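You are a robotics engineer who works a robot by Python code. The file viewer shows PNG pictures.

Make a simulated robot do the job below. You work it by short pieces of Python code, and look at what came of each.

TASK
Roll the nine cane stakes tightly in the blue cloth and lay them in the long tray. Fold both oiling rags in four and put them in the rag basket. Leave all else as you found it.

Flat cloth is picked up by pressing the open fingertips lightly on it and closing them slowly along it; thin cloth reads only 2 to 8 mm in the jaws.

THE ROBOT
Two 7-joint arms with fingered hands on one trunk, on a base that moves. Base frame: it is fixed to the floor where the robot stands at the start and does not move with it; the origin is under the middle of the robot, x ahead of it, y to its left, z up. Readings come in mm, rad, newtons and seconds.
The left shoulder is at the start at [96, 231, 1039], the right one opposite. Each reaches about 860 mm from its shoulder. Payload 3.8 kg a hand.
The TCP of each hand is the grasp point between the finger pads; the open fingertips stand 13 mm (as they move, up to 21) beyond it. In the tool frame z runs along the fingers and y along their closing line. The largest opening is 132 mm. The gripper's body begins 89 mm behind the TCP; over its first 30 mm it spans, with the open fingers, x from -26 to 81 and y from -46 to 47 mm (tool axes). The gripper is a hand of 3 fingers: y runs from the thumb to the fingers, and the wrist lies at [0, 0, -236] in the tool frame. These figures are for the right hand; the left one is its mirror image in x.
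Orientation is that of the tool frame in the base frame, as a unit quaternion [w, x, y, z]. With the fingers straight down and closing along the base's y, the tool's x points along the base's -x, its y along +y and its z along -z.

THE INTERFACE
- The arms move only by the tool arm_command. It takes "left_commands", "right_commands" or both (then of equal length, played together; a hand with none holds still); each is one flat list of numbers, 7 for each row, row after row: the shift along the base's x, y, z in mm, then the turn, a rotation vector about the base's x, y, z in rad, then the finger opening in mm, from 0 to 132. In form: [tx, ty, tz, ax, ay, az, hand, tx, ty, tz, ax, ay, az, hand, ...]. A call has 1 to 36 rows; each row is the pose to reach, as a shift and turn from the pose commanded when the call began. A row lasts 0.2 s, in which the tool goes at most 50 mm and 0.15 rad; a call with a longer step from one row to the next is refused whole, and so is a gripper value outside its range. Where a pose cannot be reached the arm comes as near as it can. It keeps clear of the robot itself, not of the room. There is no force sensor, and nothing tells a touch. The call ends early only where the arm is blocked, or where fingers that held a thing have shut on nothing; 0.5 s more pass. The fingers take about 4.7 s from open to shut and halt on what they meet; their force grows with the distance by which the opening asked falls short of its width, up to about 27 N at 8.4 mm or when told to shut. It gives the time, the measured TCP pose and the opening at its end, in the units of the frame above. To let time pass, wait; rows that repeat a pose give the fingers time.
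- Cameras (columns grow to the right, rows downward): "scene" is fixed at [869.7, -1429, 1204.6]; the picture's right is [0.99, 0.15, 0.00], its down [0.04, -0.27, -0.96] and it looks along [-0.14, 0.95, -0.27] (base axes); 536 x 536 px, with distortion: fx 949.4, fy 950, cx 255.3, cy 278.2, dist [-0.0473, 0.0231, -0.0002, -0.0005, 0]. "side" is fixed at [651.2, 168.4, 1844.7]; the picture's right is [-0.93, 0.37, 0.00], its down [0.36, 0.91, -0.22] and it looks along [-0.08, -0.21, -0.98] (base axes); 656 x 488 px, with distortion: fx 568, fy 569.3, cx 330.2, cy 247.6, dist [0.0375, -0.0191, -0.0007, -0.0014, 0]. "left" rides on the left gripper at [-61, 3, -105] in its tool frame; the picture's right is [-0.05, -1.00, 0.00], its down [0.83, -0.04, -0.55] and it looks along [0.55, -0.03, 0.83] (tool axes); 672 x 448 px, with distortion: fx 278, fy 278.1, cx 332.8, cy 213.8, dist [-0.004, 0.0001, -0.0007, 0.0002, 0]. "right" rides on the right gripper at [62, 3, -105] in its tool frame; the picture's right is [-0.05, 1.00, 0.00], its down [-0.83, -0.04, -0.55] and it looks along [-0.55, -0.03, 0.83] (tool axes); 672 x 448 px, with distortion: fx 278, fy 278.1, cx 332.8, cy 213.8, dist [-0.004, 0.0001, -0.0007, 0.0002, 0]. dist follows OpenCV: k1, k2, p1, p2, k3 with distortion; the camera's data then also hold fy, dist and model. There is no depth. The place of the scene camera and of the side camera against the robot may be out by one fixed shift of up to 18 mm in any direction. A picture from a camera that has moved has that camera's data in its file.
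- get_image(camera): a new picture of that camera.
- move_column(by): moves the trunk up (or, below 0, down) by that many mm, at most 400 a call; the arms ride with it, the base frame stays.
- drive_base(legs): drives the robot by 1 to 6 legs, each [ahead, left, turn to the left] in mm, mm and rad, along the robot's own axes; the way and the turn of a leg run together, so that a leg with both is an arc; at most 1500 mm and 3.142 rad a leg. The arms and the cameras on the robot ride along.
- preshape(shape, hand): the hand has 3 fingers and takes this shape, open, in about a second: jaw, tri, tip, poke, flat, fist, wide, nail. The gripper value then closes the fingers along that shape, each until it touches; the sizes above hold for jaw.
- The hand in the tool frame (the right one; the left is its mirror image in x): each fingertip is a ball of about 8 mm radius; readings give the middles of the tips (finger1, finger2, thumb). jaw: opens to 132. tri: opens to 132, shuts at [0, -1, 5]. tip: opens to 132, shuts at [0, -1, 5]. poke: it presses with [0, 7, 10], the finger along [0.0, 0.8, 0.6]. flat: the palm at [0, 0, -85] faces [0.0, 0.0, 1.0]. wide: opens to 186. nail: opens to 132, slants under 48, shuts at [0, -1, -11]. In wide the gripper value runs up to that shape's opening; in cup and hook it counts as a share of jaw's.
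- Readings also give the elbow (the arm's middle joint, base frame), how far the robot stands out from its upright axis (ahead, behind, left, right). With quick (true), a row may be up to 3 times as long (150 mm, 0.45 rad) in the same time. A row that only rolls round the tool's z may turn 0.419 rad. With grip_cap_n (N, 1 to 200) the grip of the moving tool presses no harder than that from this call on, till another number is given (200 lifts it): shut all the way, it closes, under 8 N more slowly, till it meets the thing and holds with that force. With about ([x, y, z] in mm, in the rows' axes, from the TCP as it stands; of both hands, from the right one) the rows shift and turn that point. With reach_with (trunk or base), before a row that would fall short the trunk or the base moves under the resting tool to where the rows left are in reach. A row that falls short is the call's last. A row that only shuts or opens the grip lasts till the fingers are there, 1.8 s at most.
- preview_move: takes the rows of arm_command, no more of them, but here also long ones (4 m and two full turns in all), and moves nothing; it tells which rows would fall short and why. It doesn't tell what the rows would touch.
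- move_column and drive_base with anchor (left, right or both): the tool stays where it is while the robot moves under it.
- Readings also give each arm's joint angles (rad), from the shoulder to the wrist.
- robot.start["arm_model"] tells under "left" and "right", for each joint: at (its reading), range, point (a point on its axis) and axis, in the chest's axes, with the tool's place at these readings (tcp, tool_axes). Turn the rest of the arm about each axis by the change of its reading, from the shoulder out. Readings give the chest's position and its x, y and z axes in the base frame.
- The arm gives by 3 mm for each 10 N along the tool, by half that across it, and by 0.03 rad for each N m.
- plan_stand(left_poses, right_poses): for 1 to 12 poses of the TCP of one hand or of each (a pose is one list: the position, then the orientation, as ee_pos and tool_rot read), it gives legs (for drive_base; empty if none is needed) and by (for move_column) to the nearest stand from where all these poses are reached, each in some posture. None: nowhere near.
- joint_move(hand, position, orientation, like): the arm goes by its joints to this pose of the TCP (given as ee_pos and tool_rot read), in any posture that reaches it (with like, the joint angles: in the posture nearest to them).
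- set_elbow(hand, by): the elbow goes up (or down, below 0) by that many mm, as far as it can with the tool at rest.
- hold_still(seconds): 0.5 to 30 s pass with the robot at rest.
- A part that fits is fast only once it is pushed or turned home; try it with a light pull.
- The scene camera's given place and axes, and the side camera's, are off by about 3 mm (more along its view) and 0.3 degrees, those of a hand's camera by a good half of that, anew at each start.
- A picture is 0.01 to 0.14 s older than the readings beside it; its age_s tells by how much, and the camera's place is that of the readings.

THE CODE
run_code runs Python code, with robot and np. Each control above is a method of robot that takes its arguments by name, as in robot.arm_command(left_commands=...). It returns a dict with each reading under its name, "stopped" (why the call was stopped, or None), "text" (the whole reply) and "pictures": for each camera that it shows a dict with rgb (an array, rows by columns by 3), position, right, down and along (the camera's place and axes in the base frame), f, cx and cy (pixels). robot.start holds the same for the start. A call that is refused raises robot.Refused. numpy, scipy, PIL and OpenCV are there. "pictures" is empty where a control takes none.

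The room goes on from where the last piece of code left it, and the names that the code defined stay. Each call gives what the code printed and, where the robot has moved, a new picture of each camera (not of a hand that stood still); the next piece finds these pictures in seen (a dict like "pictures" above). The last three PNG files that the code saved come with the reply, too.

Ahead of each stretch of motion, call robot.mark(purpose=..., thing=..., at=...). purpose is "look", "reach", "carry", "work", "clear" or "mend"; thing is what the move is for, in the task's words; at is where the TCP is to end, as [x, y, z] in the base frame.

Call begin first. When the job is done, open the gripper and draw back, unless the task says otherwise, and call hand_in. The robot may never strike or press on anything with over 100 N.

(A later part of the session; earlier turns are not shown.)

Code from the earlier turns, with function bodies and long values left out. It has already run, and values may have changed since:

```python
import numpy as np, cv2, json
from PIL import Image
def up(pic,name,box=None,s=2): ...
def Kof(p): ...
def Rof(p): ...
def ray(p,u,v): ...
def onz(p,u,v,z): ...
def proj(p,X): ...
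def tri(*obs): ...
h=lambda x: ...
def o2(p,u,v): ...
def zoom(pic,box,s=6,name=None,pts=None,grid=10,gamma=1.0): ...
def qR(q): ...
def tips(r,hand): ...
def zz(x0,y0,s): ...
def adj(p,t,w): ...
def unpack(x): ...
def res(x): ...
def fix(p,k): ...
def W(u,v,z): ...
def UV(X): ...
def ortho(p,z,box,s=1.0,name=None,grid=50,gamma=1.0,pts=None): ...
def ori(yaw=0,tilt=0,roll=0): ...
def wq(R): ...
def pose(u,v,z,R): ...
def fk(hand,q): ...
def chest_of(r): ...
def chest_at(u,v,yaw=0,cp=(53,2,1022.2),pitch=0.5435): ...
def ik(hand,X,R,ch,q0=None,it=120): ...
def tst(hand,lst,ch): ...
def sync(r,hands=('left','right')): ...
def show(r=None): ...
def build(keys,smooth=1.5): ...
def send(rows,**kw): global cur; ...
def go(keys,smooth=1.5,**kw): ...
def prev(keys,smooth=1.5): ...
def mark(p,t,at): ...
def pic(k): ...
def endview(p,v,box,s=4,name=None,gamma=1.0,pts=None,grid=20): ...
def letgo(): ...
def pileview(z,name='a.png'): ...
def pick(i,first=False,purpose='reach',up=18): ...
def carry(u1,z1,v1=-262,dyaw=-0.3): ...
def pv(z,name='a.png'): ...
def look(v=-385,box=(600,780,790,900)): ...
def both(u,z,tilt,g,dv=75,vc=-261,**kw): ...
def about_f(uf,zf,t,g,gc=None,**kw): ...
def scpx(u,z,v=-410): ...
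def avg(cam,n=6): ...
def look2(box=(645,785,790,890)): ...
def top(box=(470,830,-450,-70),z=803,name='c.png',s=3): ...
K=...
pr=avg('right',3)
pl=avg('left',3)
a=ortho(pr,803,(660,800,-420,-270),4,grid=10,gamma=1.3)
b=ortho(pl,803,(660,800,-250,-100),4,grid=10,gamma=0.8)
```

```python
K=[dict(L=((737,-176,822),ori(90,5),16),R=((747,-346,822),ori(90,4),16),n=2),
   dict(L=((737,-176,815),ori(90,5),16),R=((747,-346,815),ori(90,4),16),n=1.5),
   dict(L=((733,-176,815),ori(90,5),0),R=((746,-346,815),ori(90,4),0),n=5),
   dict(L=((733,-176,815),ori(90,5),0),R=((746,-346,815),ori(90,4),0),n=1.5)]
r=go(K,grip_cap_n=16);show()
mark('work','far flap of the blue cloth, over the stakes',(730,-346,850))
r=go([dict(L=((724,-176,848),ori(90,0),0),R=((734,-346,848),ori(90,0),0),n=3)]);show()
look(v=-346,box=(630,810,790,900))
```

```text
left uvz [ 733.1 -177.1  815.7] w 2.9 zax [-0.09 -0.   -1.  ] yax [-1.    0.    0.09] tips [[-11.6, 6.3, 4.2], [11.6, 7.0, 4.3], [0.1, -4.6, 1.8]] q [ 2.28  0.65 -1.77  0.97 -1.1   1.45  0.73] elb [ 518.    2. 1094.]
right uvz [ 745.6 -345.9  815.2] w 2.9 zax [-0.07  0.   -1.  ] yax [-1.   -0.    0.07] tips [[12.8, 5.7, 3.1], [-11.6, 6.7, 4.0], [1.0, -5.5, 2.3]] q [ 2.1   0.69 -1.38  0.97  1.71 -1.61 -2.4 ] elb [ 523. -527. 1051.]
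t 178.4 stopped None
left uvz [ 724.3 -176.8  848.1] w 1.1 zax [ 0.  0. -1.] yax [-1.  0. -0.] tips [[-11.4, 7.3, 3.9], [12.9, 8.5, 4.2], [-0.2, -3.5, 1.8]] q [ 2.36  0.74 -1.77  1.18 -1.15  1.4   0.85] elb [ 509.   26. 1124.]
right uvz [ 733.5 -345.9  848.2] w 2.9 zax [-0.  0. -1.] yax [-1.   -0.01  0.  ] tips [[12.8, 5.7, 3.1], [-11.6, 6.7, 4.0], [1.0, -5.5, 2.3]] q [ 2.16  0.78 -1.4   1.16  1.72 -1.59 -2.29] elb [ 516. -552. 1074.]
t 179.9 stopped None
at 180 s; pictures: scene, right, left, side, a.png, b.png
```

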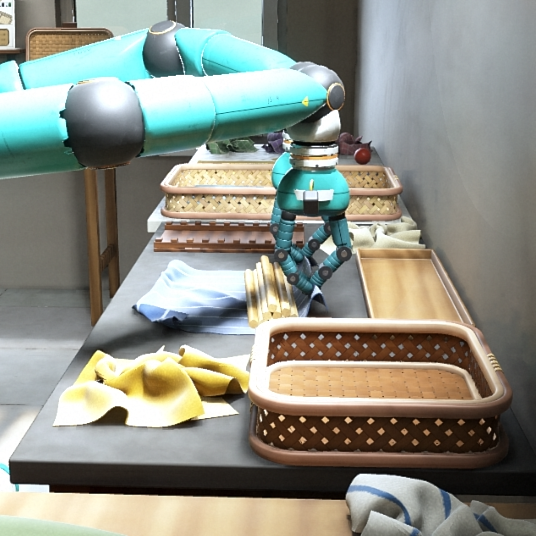

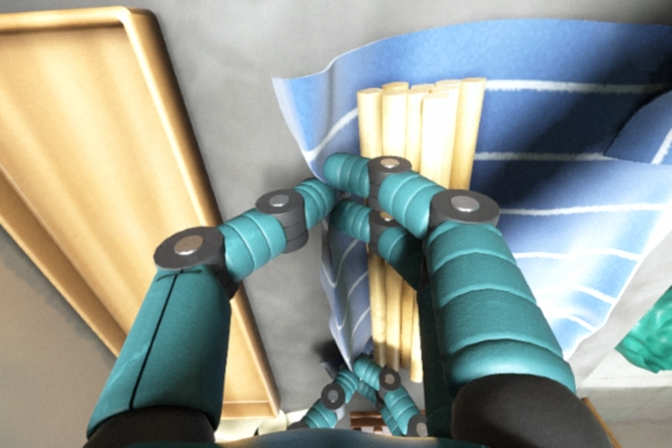

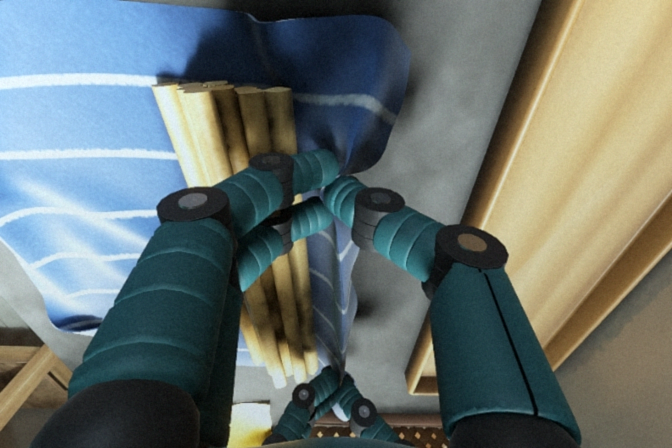

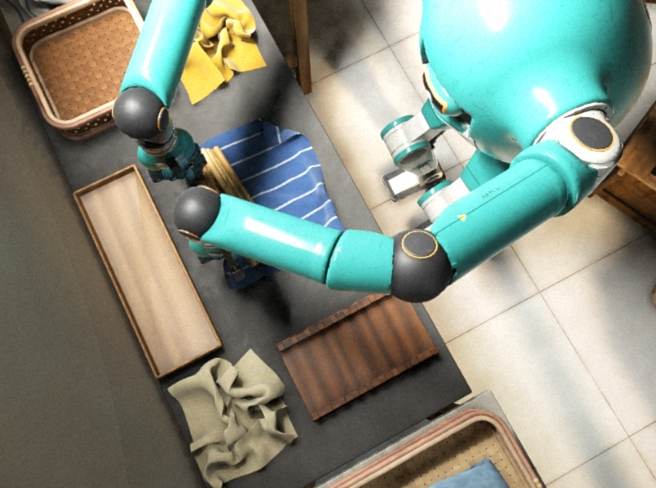

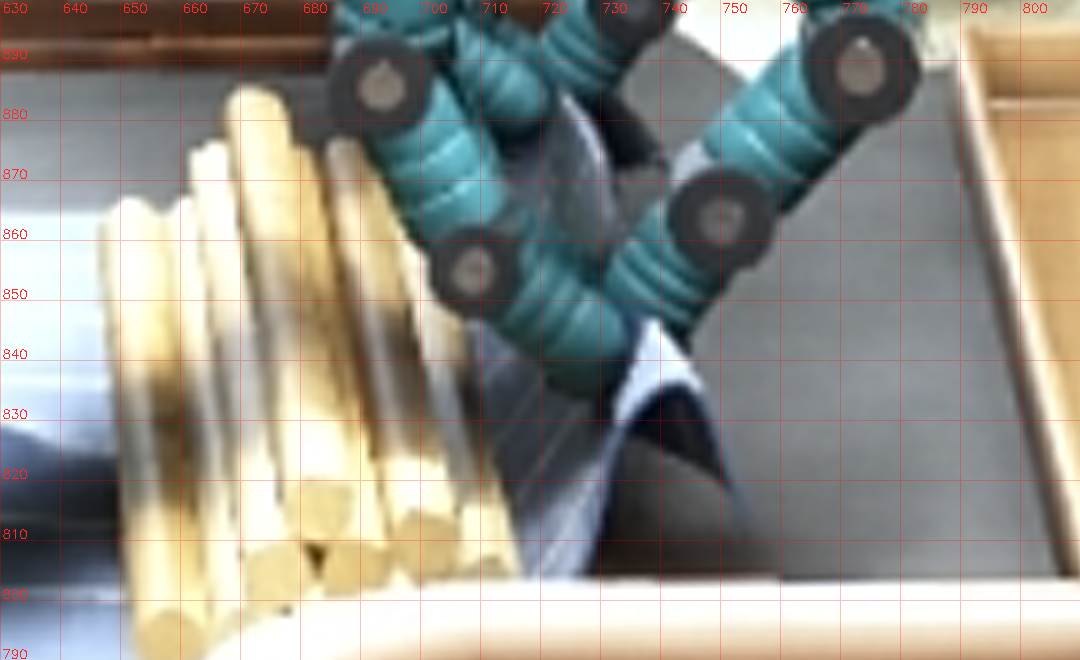

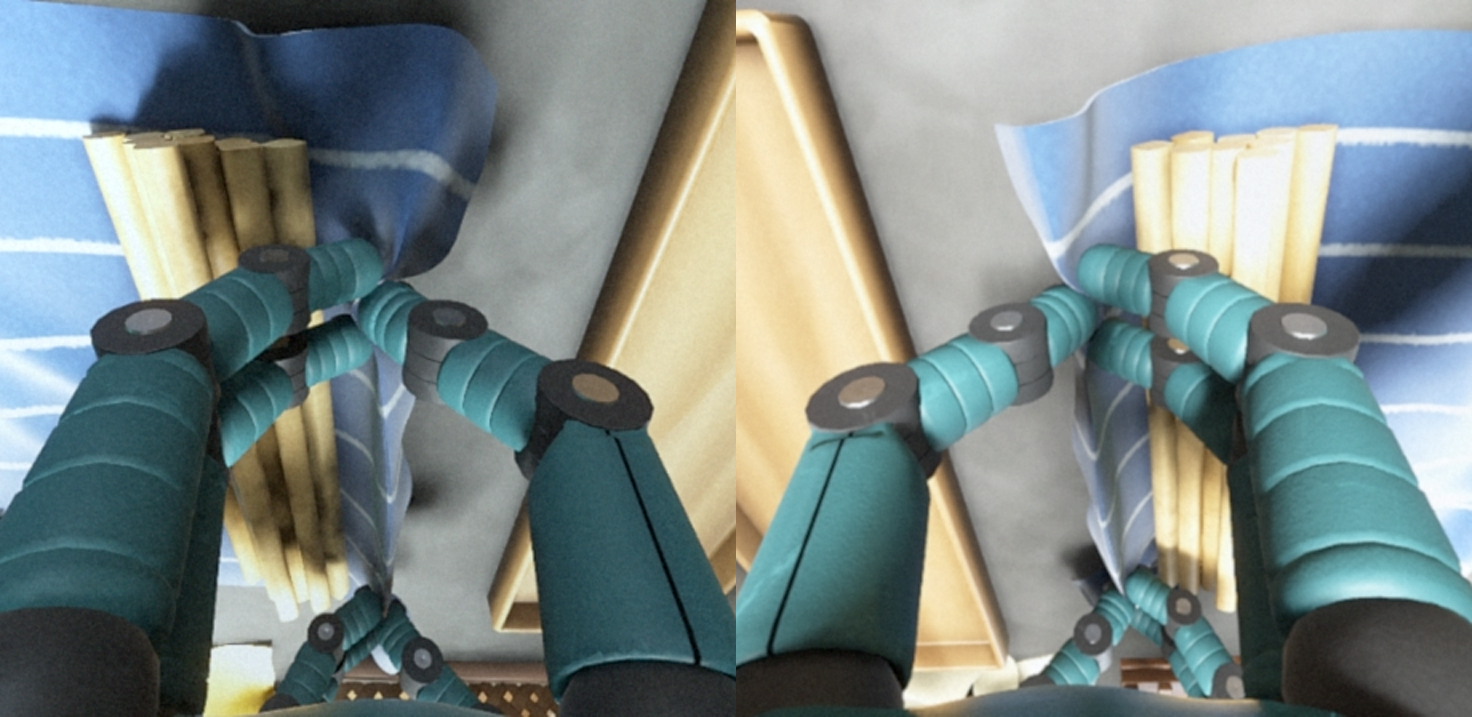

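```python
K=[dict(L=((704,-176,854),ori(90,-7),0),R=((714,-346,853),ori(90,-7),0),n=3),
   dict(L=((677,-176,851),ori(90,-15),0),R=((688,-346,849.5),ori(90,-15),0),n=4)]
r=go(K);show()
look(v=-346,box=(620,800,790,900))
```

```text
left uvz [ 677.9 -176.6  851.3] w 1.1 zax [ 0.26  0.   -0.97] yax [-0.97  0.   -0.26] tips [[-11.4, 7.3, 3.9], [12.9, 8.5, 4.2], [-0.2, -3.5, 1.8]] q [ 2.51  0.92 -1.87  1.73 -1.42  1.14  1.27] elb [ 479.   75. 1168.]
right uvz [ 687.8 -345.7  849.5] w 2.9 zax [ 0.25  0.01 -0.97] yax [-0.97 -0.   -0.25] tips [[12.8, 5.7, 3.1], [-11.6, 6.7, 4.0], [1.0, -5.5, 2.3]] q [ 2.15  0.99 -1.4   1.72  1.5  -1.44 -1.92] elb [ 495. -615. 1085.]
t 182.6 stopped None
at 183 s; pictures: scene, right, left, side, a.png, b.png
```

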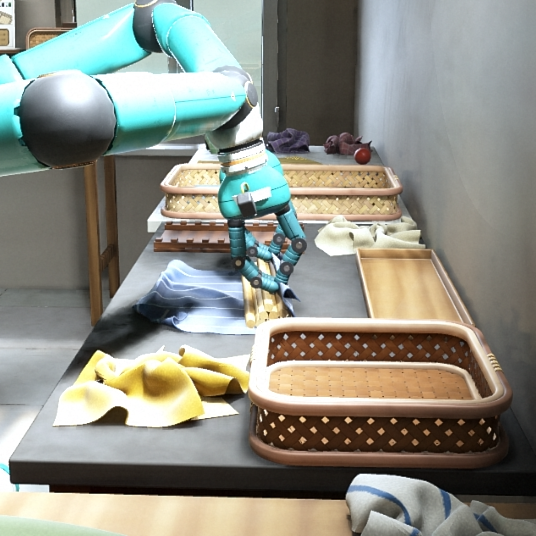

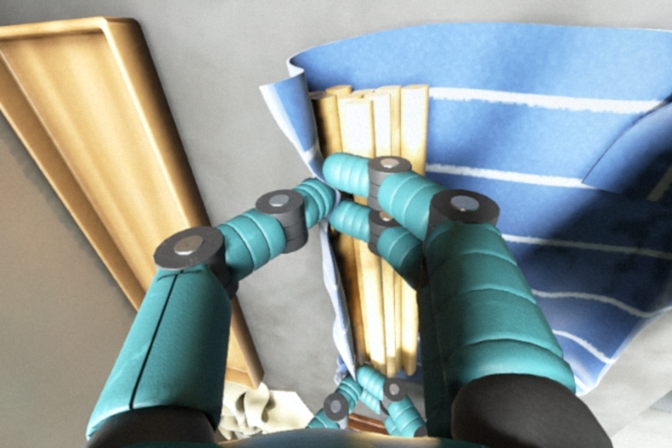

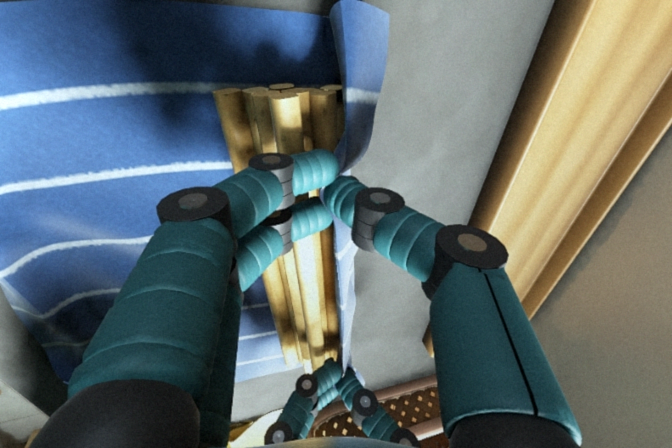

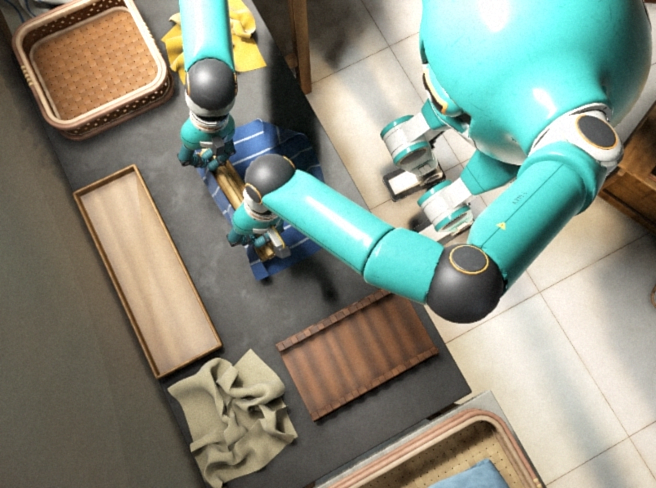

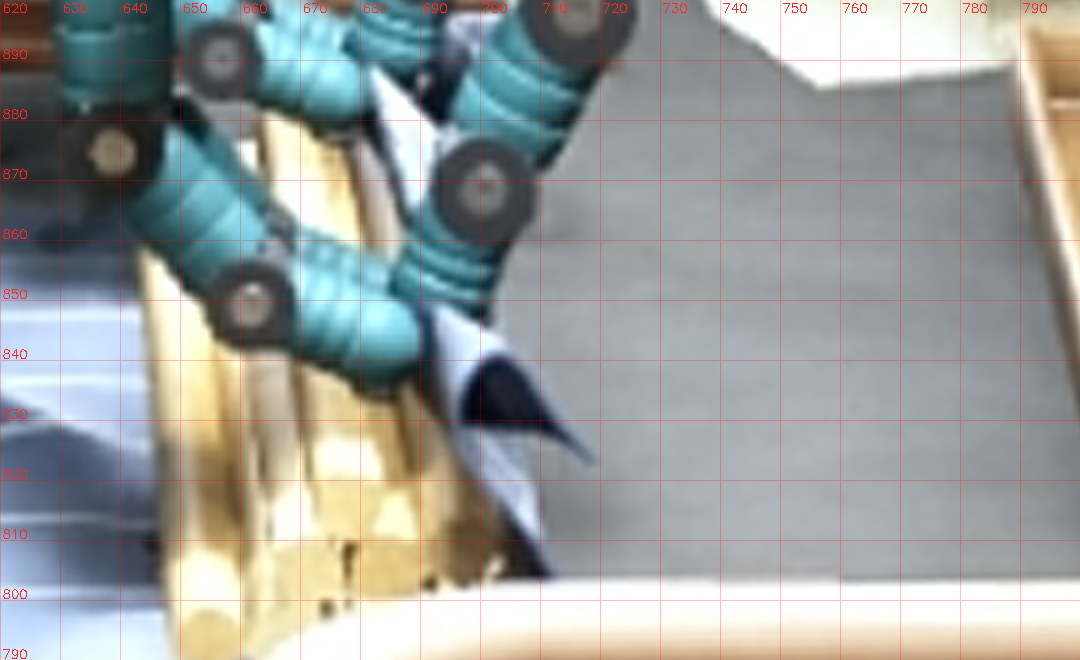

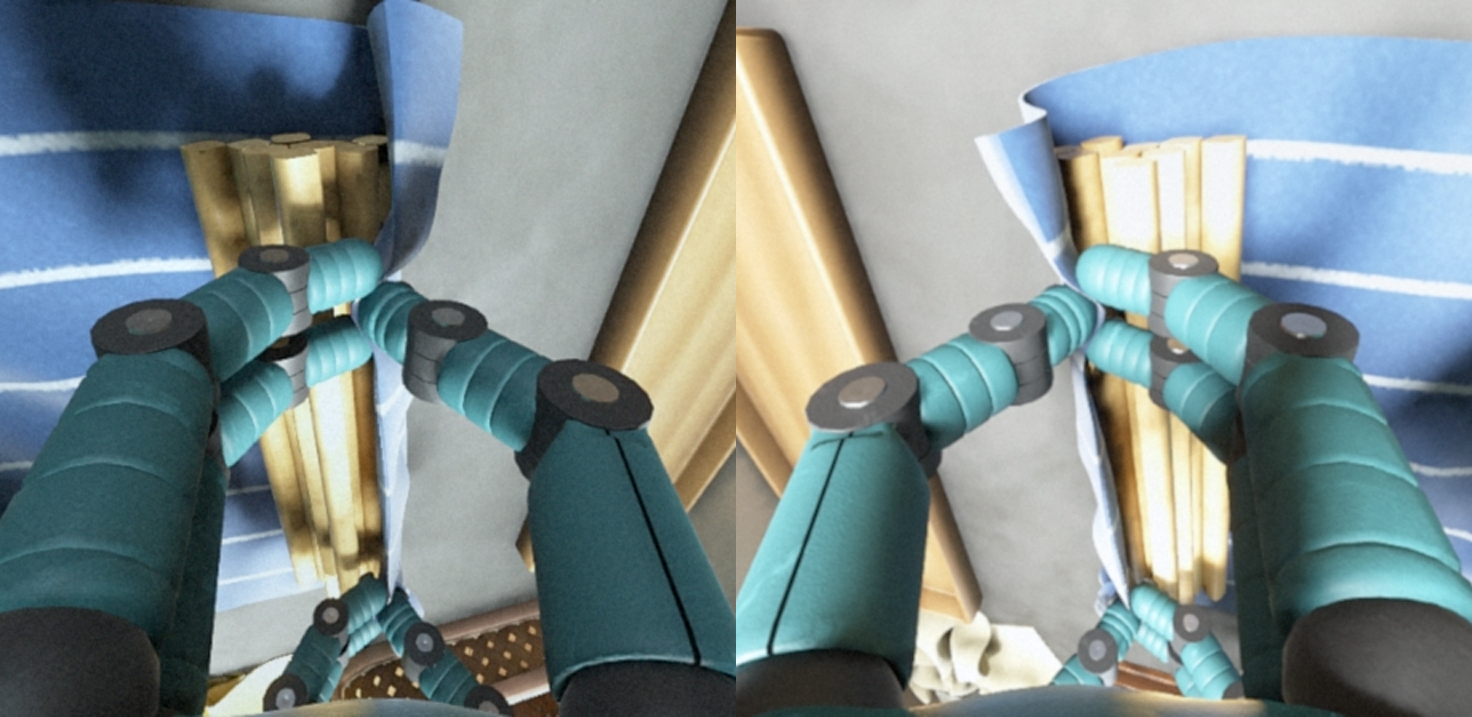

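```python
K=[dict(L=((669,-176,849.5),ori(90,-15),0),R=((680,-346,848),ori(90,-15),0),n=2.5),
   dict(R=((678,-346,851),ori(90,-15),14),n=3),
   dict(R=((678,-346,866),ori(90,-12),24),n=3),
   dict(R=((640,-346,876),ori(90,-8),28),n=3)]
r=go(K);show()
look(v=-346,box=(620,800,790,900))
```

```text
left uvz [ 669.8 -176.7  849.3] w 1.1 zax [ 0.26  0.   -0.97] yax [-0.97  0.   -0.26] tips [[-11.4, 7.3, 3.9], [12.9, 8.5, 4.2], [-0.2, -3.5, 1.8]] q [ 2.51  0.93 -1.88  1.76 -1.43  1.13  1.3 ] elb [ 479.   77. 1170.]
right uvz [ 640.3 -346.2  876.1] w 26.6 zax [ 0.14  0.   -0.99] yax [-0.99 -0.01 -0.14] tips [[11.4, 21.2, 4.4], [-12.5, 22.7, 5.4], [0.1, -23.4, 4.0]] q [ 2.19  1.03 -1.36  1.79  1.66 -1.53 -1.89] elb [ 488. -621. 1101.]
t 186.3 stopped None
at 186 s; pictures: scene, right, left, side, a.png, b.png
```

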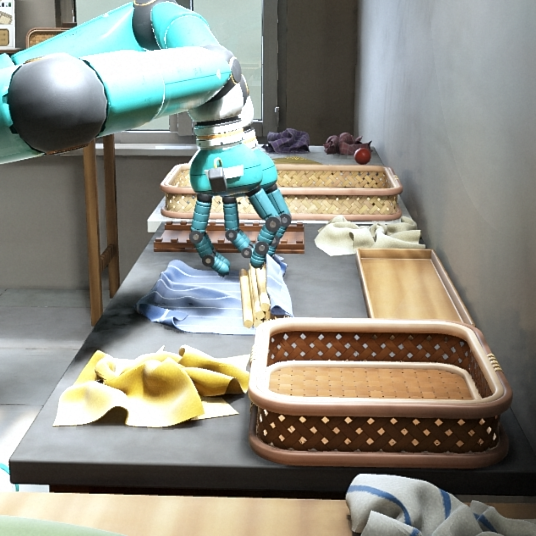

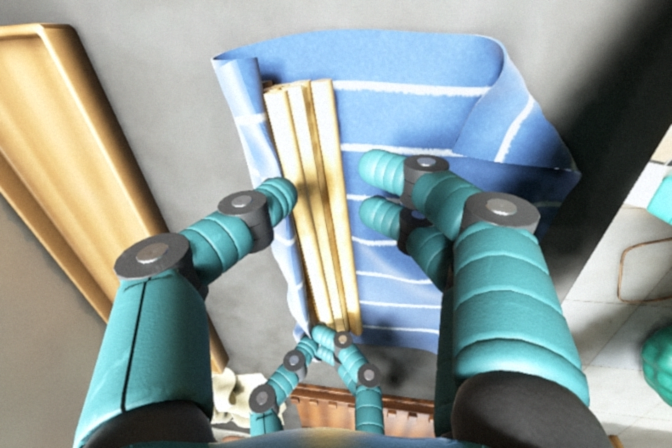

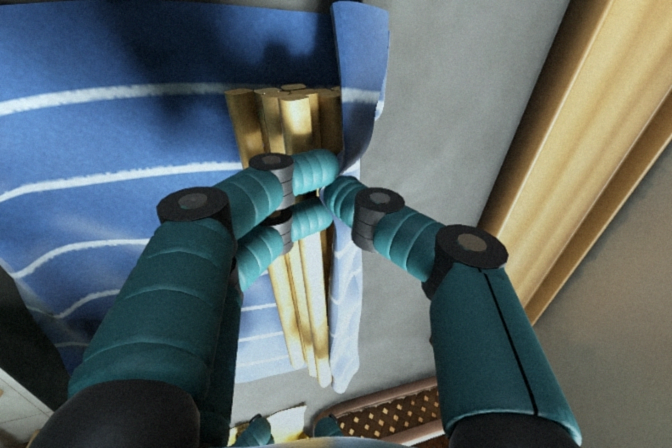

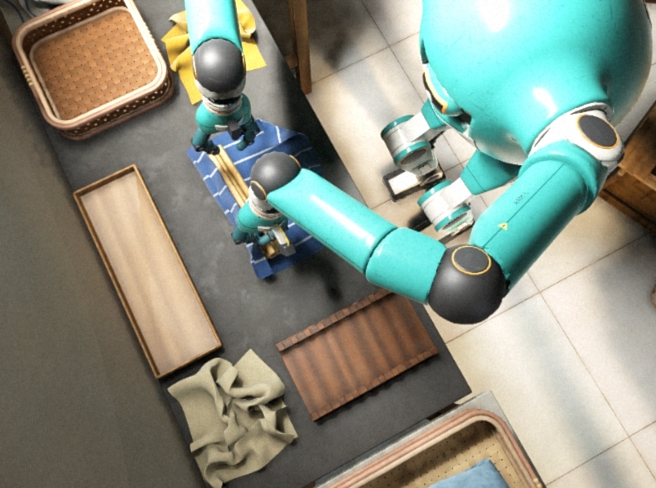

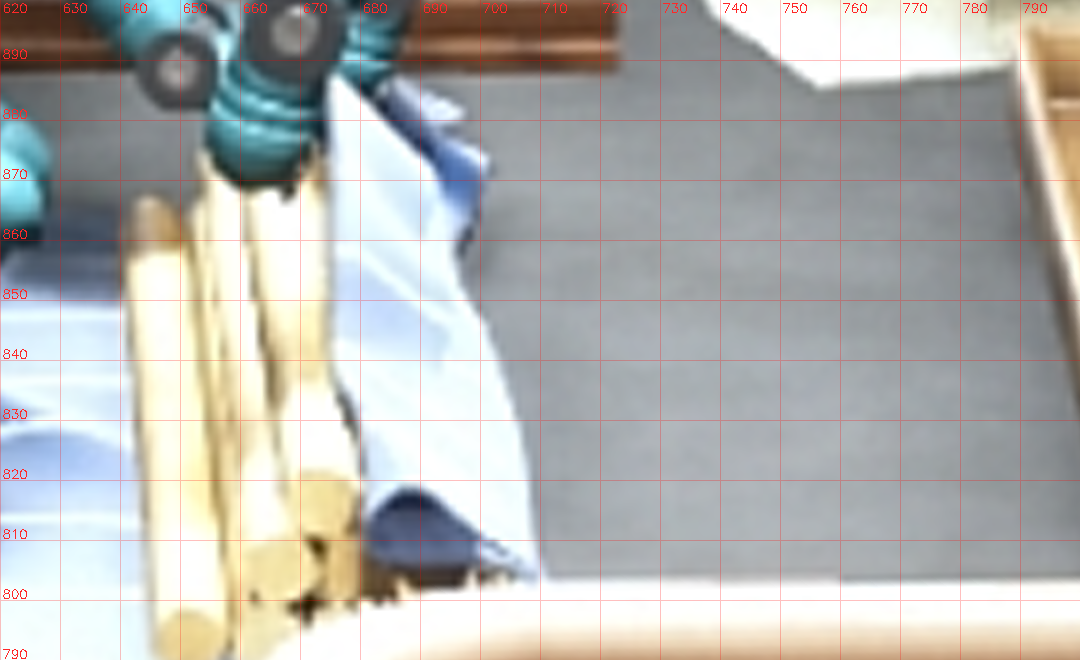

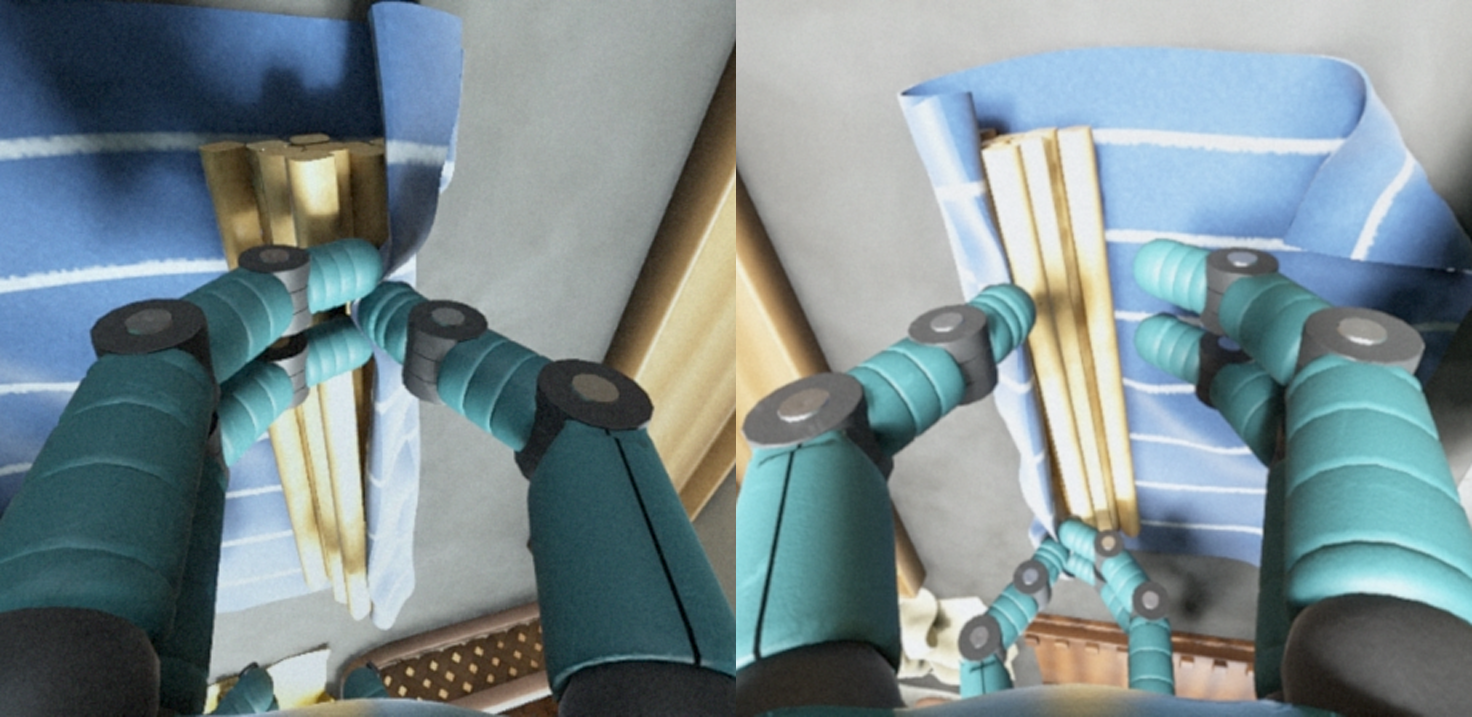

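```python
def thumb(ut,zt,tilt,g):
    """true TCP (u,z) that puts the thumb tip centre at (ut,zt)"""
    d=(g+19)/2;a=np.radians(tilt)
    return ut-d*np.cos(a)+4.3*np.sin(a), zt+d*np.sin(a)+4.3*np.cos(a)
uL,zL=thumb(700,852,12,28);uR,zR=thumb(709,852,12,28)
print(uL,zL,uR,zR)
K=[dict(L=((668,-176,851),ori(90,-15),14),R=((655,-346,876),ori(90,-2),28),n=3),
   dict(L=((668,-176,868),ori(90,-5),24),R=((675,-346,872),ori(90,6),28),n=3),
   dict(L=((uL,-176,zL+1.5),ori(90,12),28),R=((uR,-346,zR-1),ori(90,12),28),n=3)]
r=go(K);show()
pr=avg('right',3);pl=avg('left',3)
Image.fromarray(np.hstack([zoom(pl,(200,0,480,448),2.2,gamma=0.8,grid=0),zoom(pr,(190,0,470,448),2.2,gamma=1.3,grid=0)])).save('b.png')
endview(avg('scene'),-405,(620,760,790,930),7,'a.png',grid=10,gamma=1.6)
top((600,760,-450,-70),825)
```

```text
677.907551653272 861.0919594173728 686.907551653272 861.0919594173728
left uvz [ 678.1 -176.9  863. ] w 27.4 zax [-0.21 -0.   -0.98] yax [-0.98 -0.    0.21] tips [[-11.8, 22.4, 4.8], [11.8, 21.7, 5.2], [0.2, -22.8, 3.1]] q [ 2.37  0.74 -1.76  1.14 -0.98  1.56  0.82] elb [ 507.   24. 1127.]
right uvz [ 686.6 -345.8  859.7] w 26.6 zax [-0.21  0.   -0.98] yax [-0.98 -0.    0.21] tips [[11.4, 21.2, 4.4], [-12.5, 22.7, 5.4], [0.1, -23.4, 4.0]] q [ 2.17  0.78 -1.39  1.14  1.88 -1.74 -2.28] elb [ 517. -549. 1077.]
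t 189.1 stopped None
at 189 s; pictures: scene, right, left, side, b.png, a.png, c.png
```

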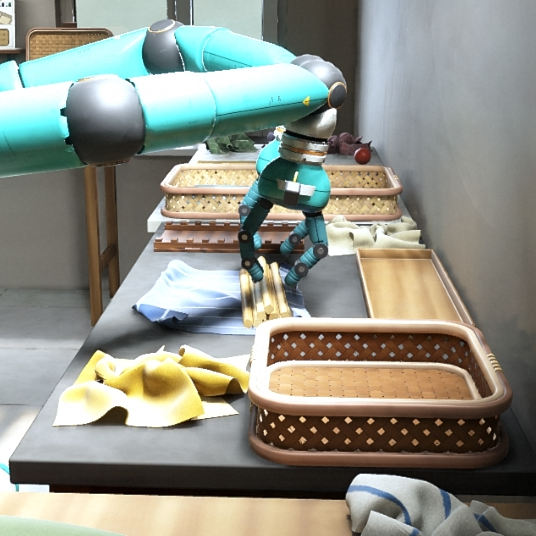

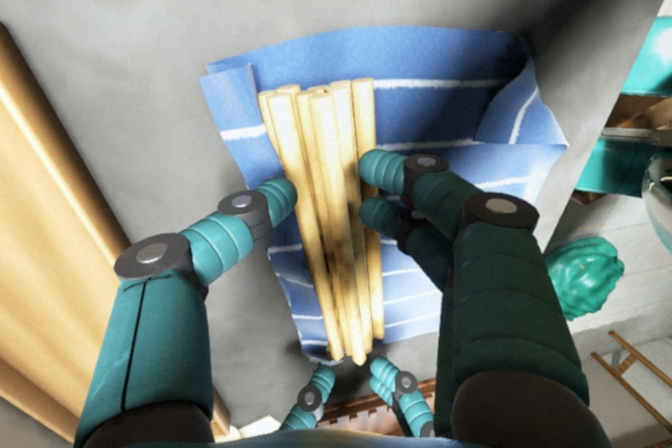

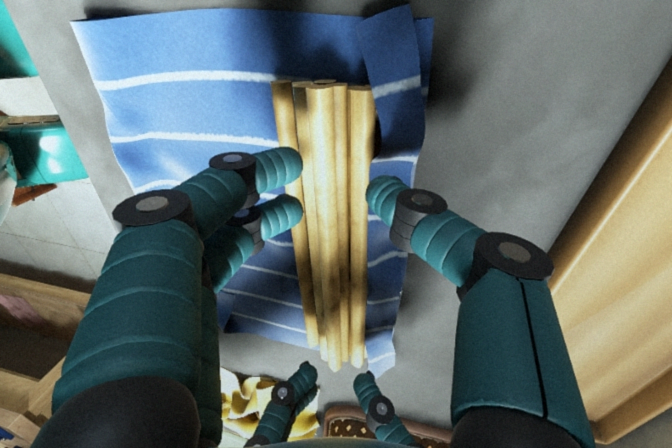

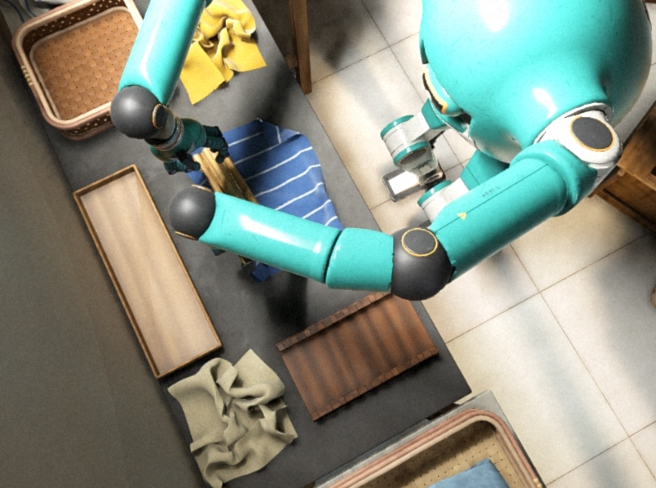

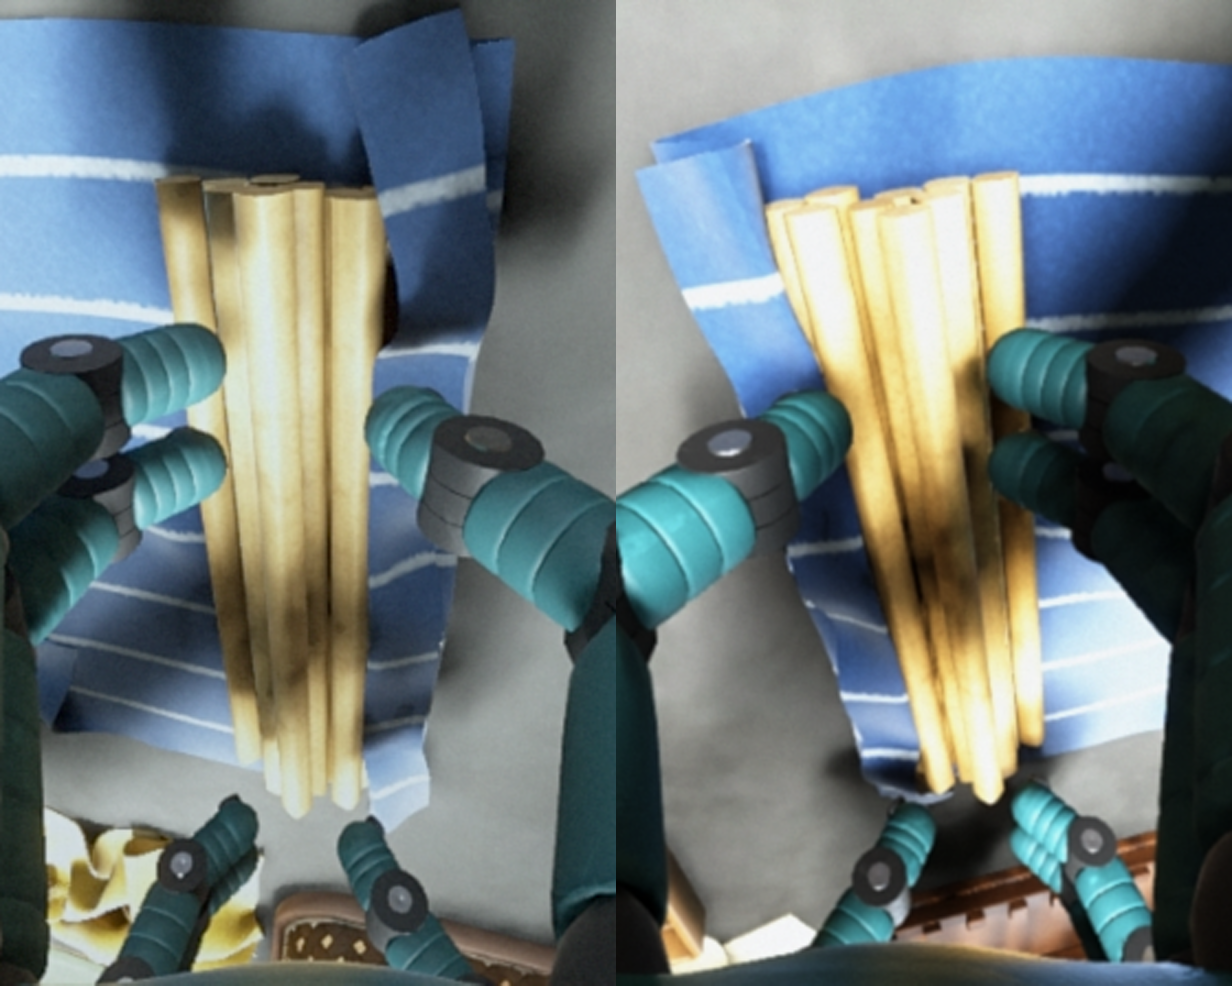

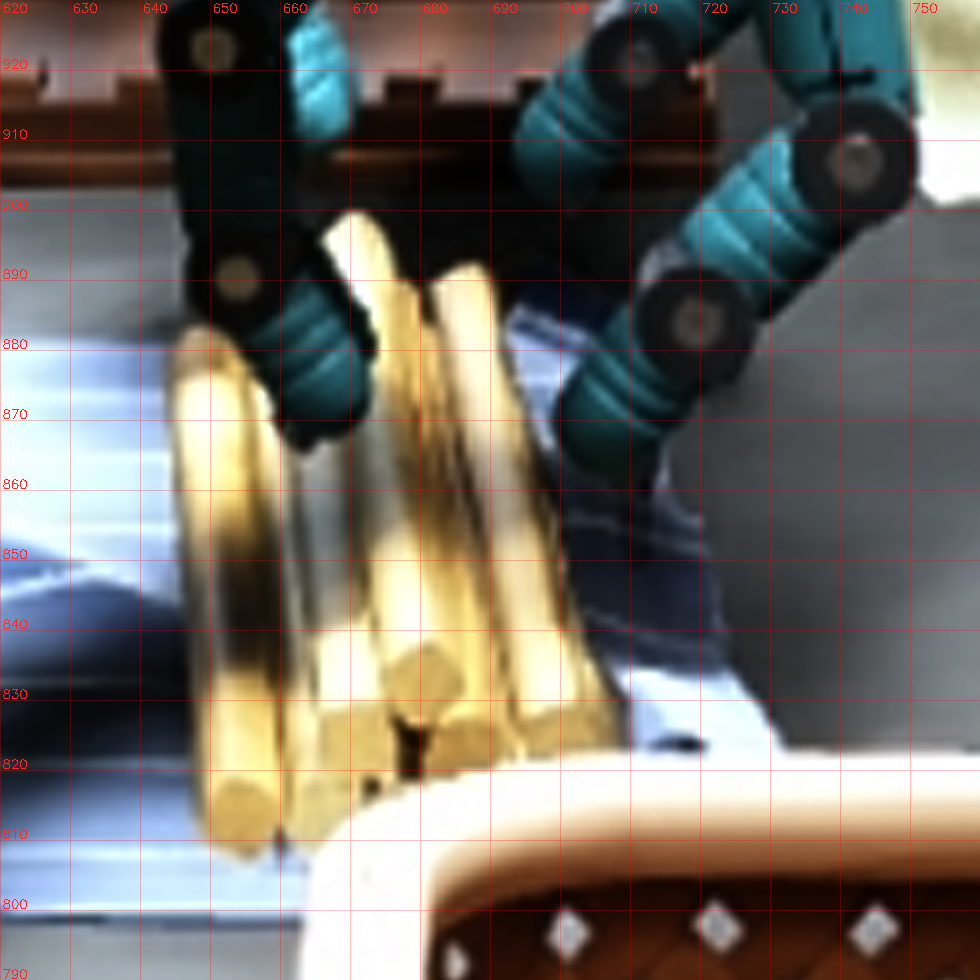

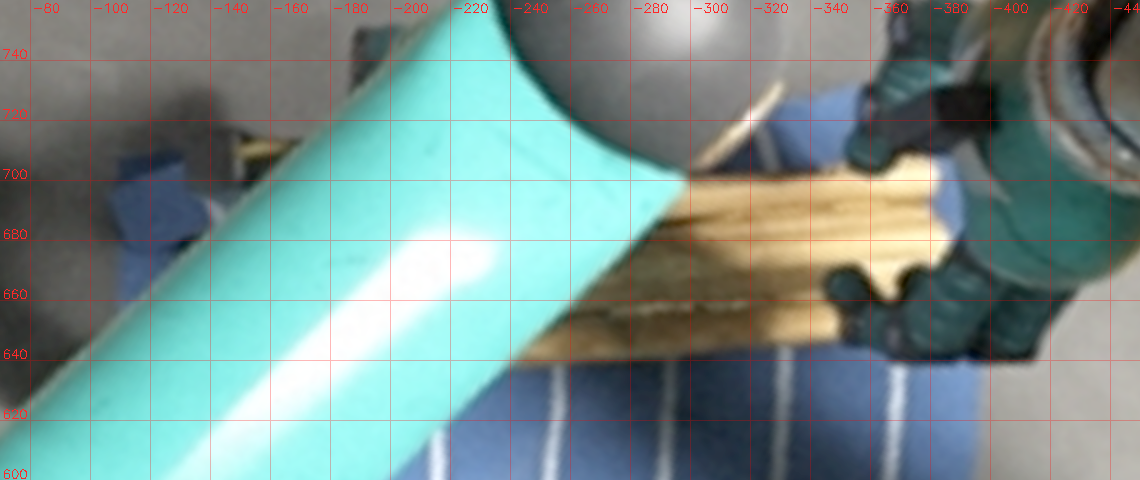

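```python
a=ortho(pr,812,(600,760,-420,-270),4,grid=10,gamma=1.3)
b=ortho(pl,812,(600,760,-250,-100),4,grid=10,gamma=0.7)
Image.fromarray(np.hstack([b,a])).save('a.png')
top((460,760,-450,-70),803)
```

```text
at 189 s; pictures: a.png, c.png
```

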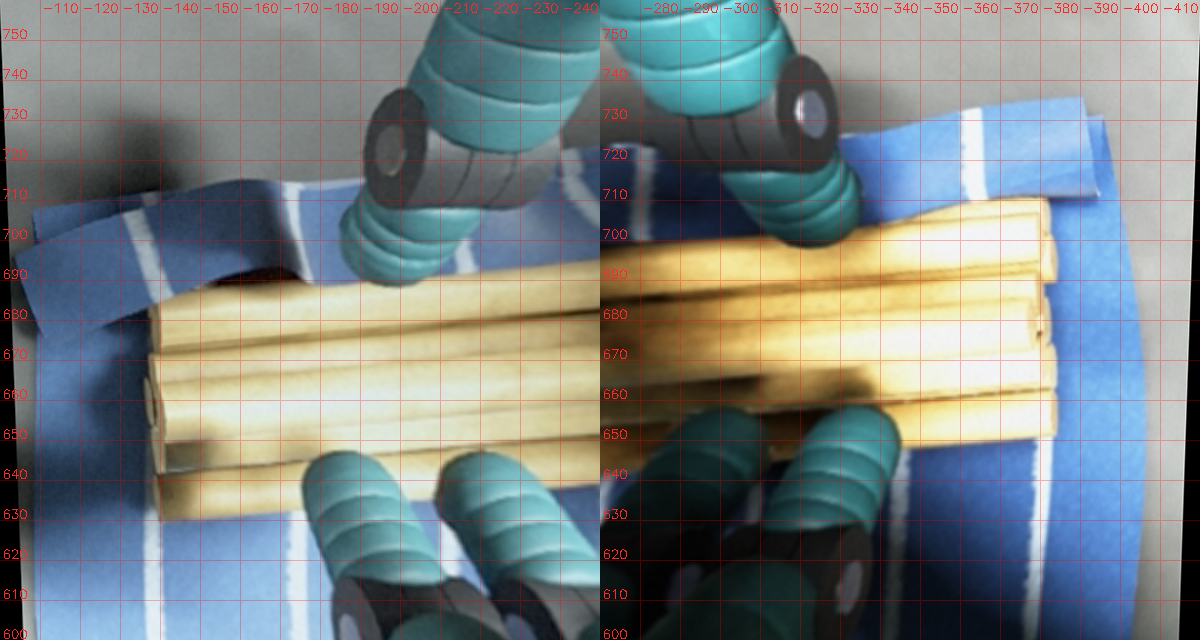

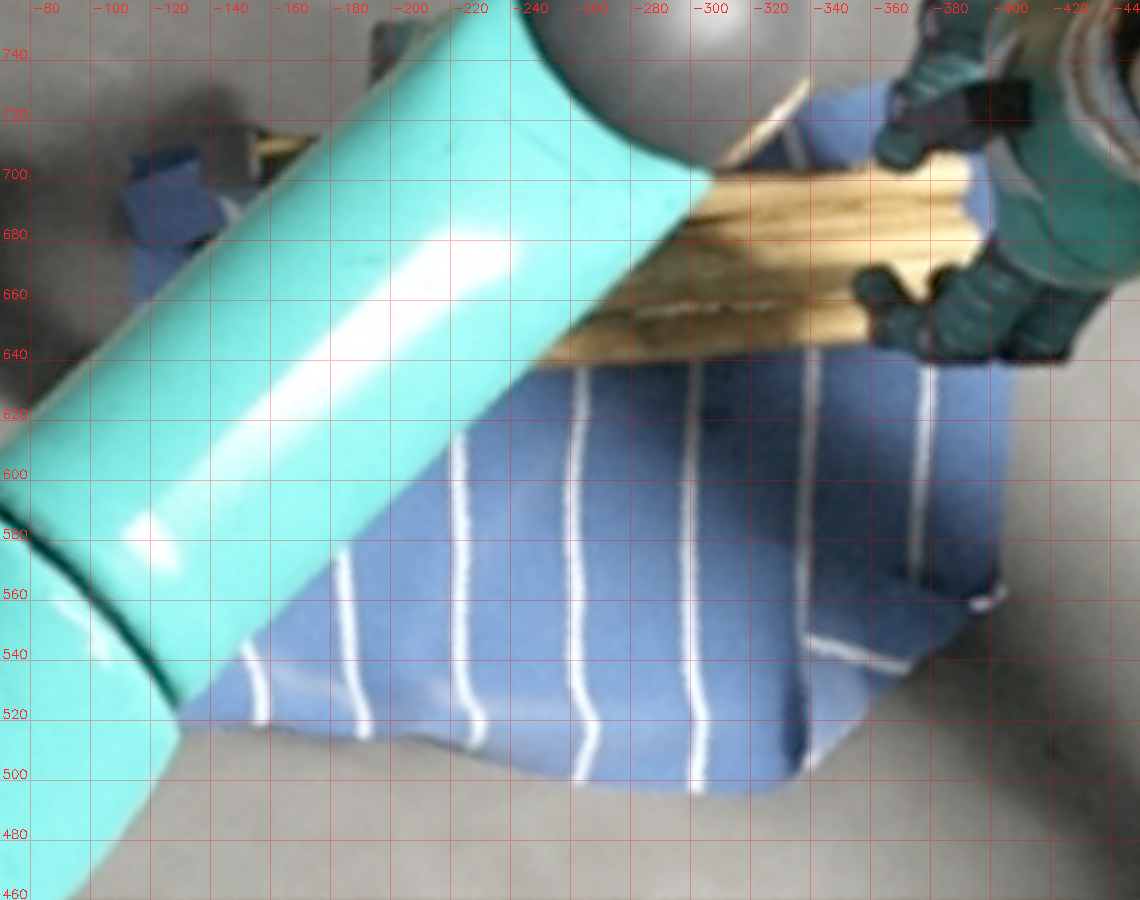

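```python
mark('mend','far flap of the blue cloth, smoothed flat',(694,-346,812))
def two(uL,uR,z,tilt,g,vL=-176,vR=-346,zl=1.5,zr=-1.5,**kw):
    return dict(L=((uL,vL,z+zl),ori(90,tilt),g),R=((uR,vR,z+zr),ori(90,tilt),g),**kw)
K=[two(660,673,850,3,70,n=7),two(657,670,832,1,84,n=3),two(657,670,815.5,1,84,n=2.5),
   two(657,670,815.3,1,84,n=1),two(669,682,813.6,1,108,n=5),two(681,694,813,1,132,n=5)]
r=go(K);show()
pr=avg('right',3);pl=avg('left',3)
Image.fromarray(np.hstack([zoom(pl,(100,0,620,448),1.3,gamma=0.8,grid=0),zoom(pr,(50,0,570,448),1.3,gamma=1.3,grid=0)])).save('b.png')
top((460,820,-450,-70),803)
```

```text
left uvz [ 681.4 -176.4  814.1] w 131.8 zax [-0.02  0.   -1.  ] yax [-1.    0.    0.02] tips [[-11.9, 73.5, 5.5], [12.4, 73.6, 5.8], [-0.1, -75.0, 3.9]] q [ 2.37  0.81 -1.83  1.41 -1.16  1.28  0.98] elb [ 503.   48. 1128.]
right uvz [ 693.8 -345.8  811.7] w 130.3 zax [-0.01  0.   -1.  ] yax [-1.   -0.01  0.01] tips [[11.8, 74.0, 4.7], [-12.0, 74.3, 5.5], [-0.3, -75.3, 4.3]] q [ 2.1   0.86 -1.41  1.39  1.7  -1.52 -2.15] elb [ 510. -579. 1061.]
t 194.3 stopped None
at 194 s; pictures: scene, right, left, side, b.png, c.png
```

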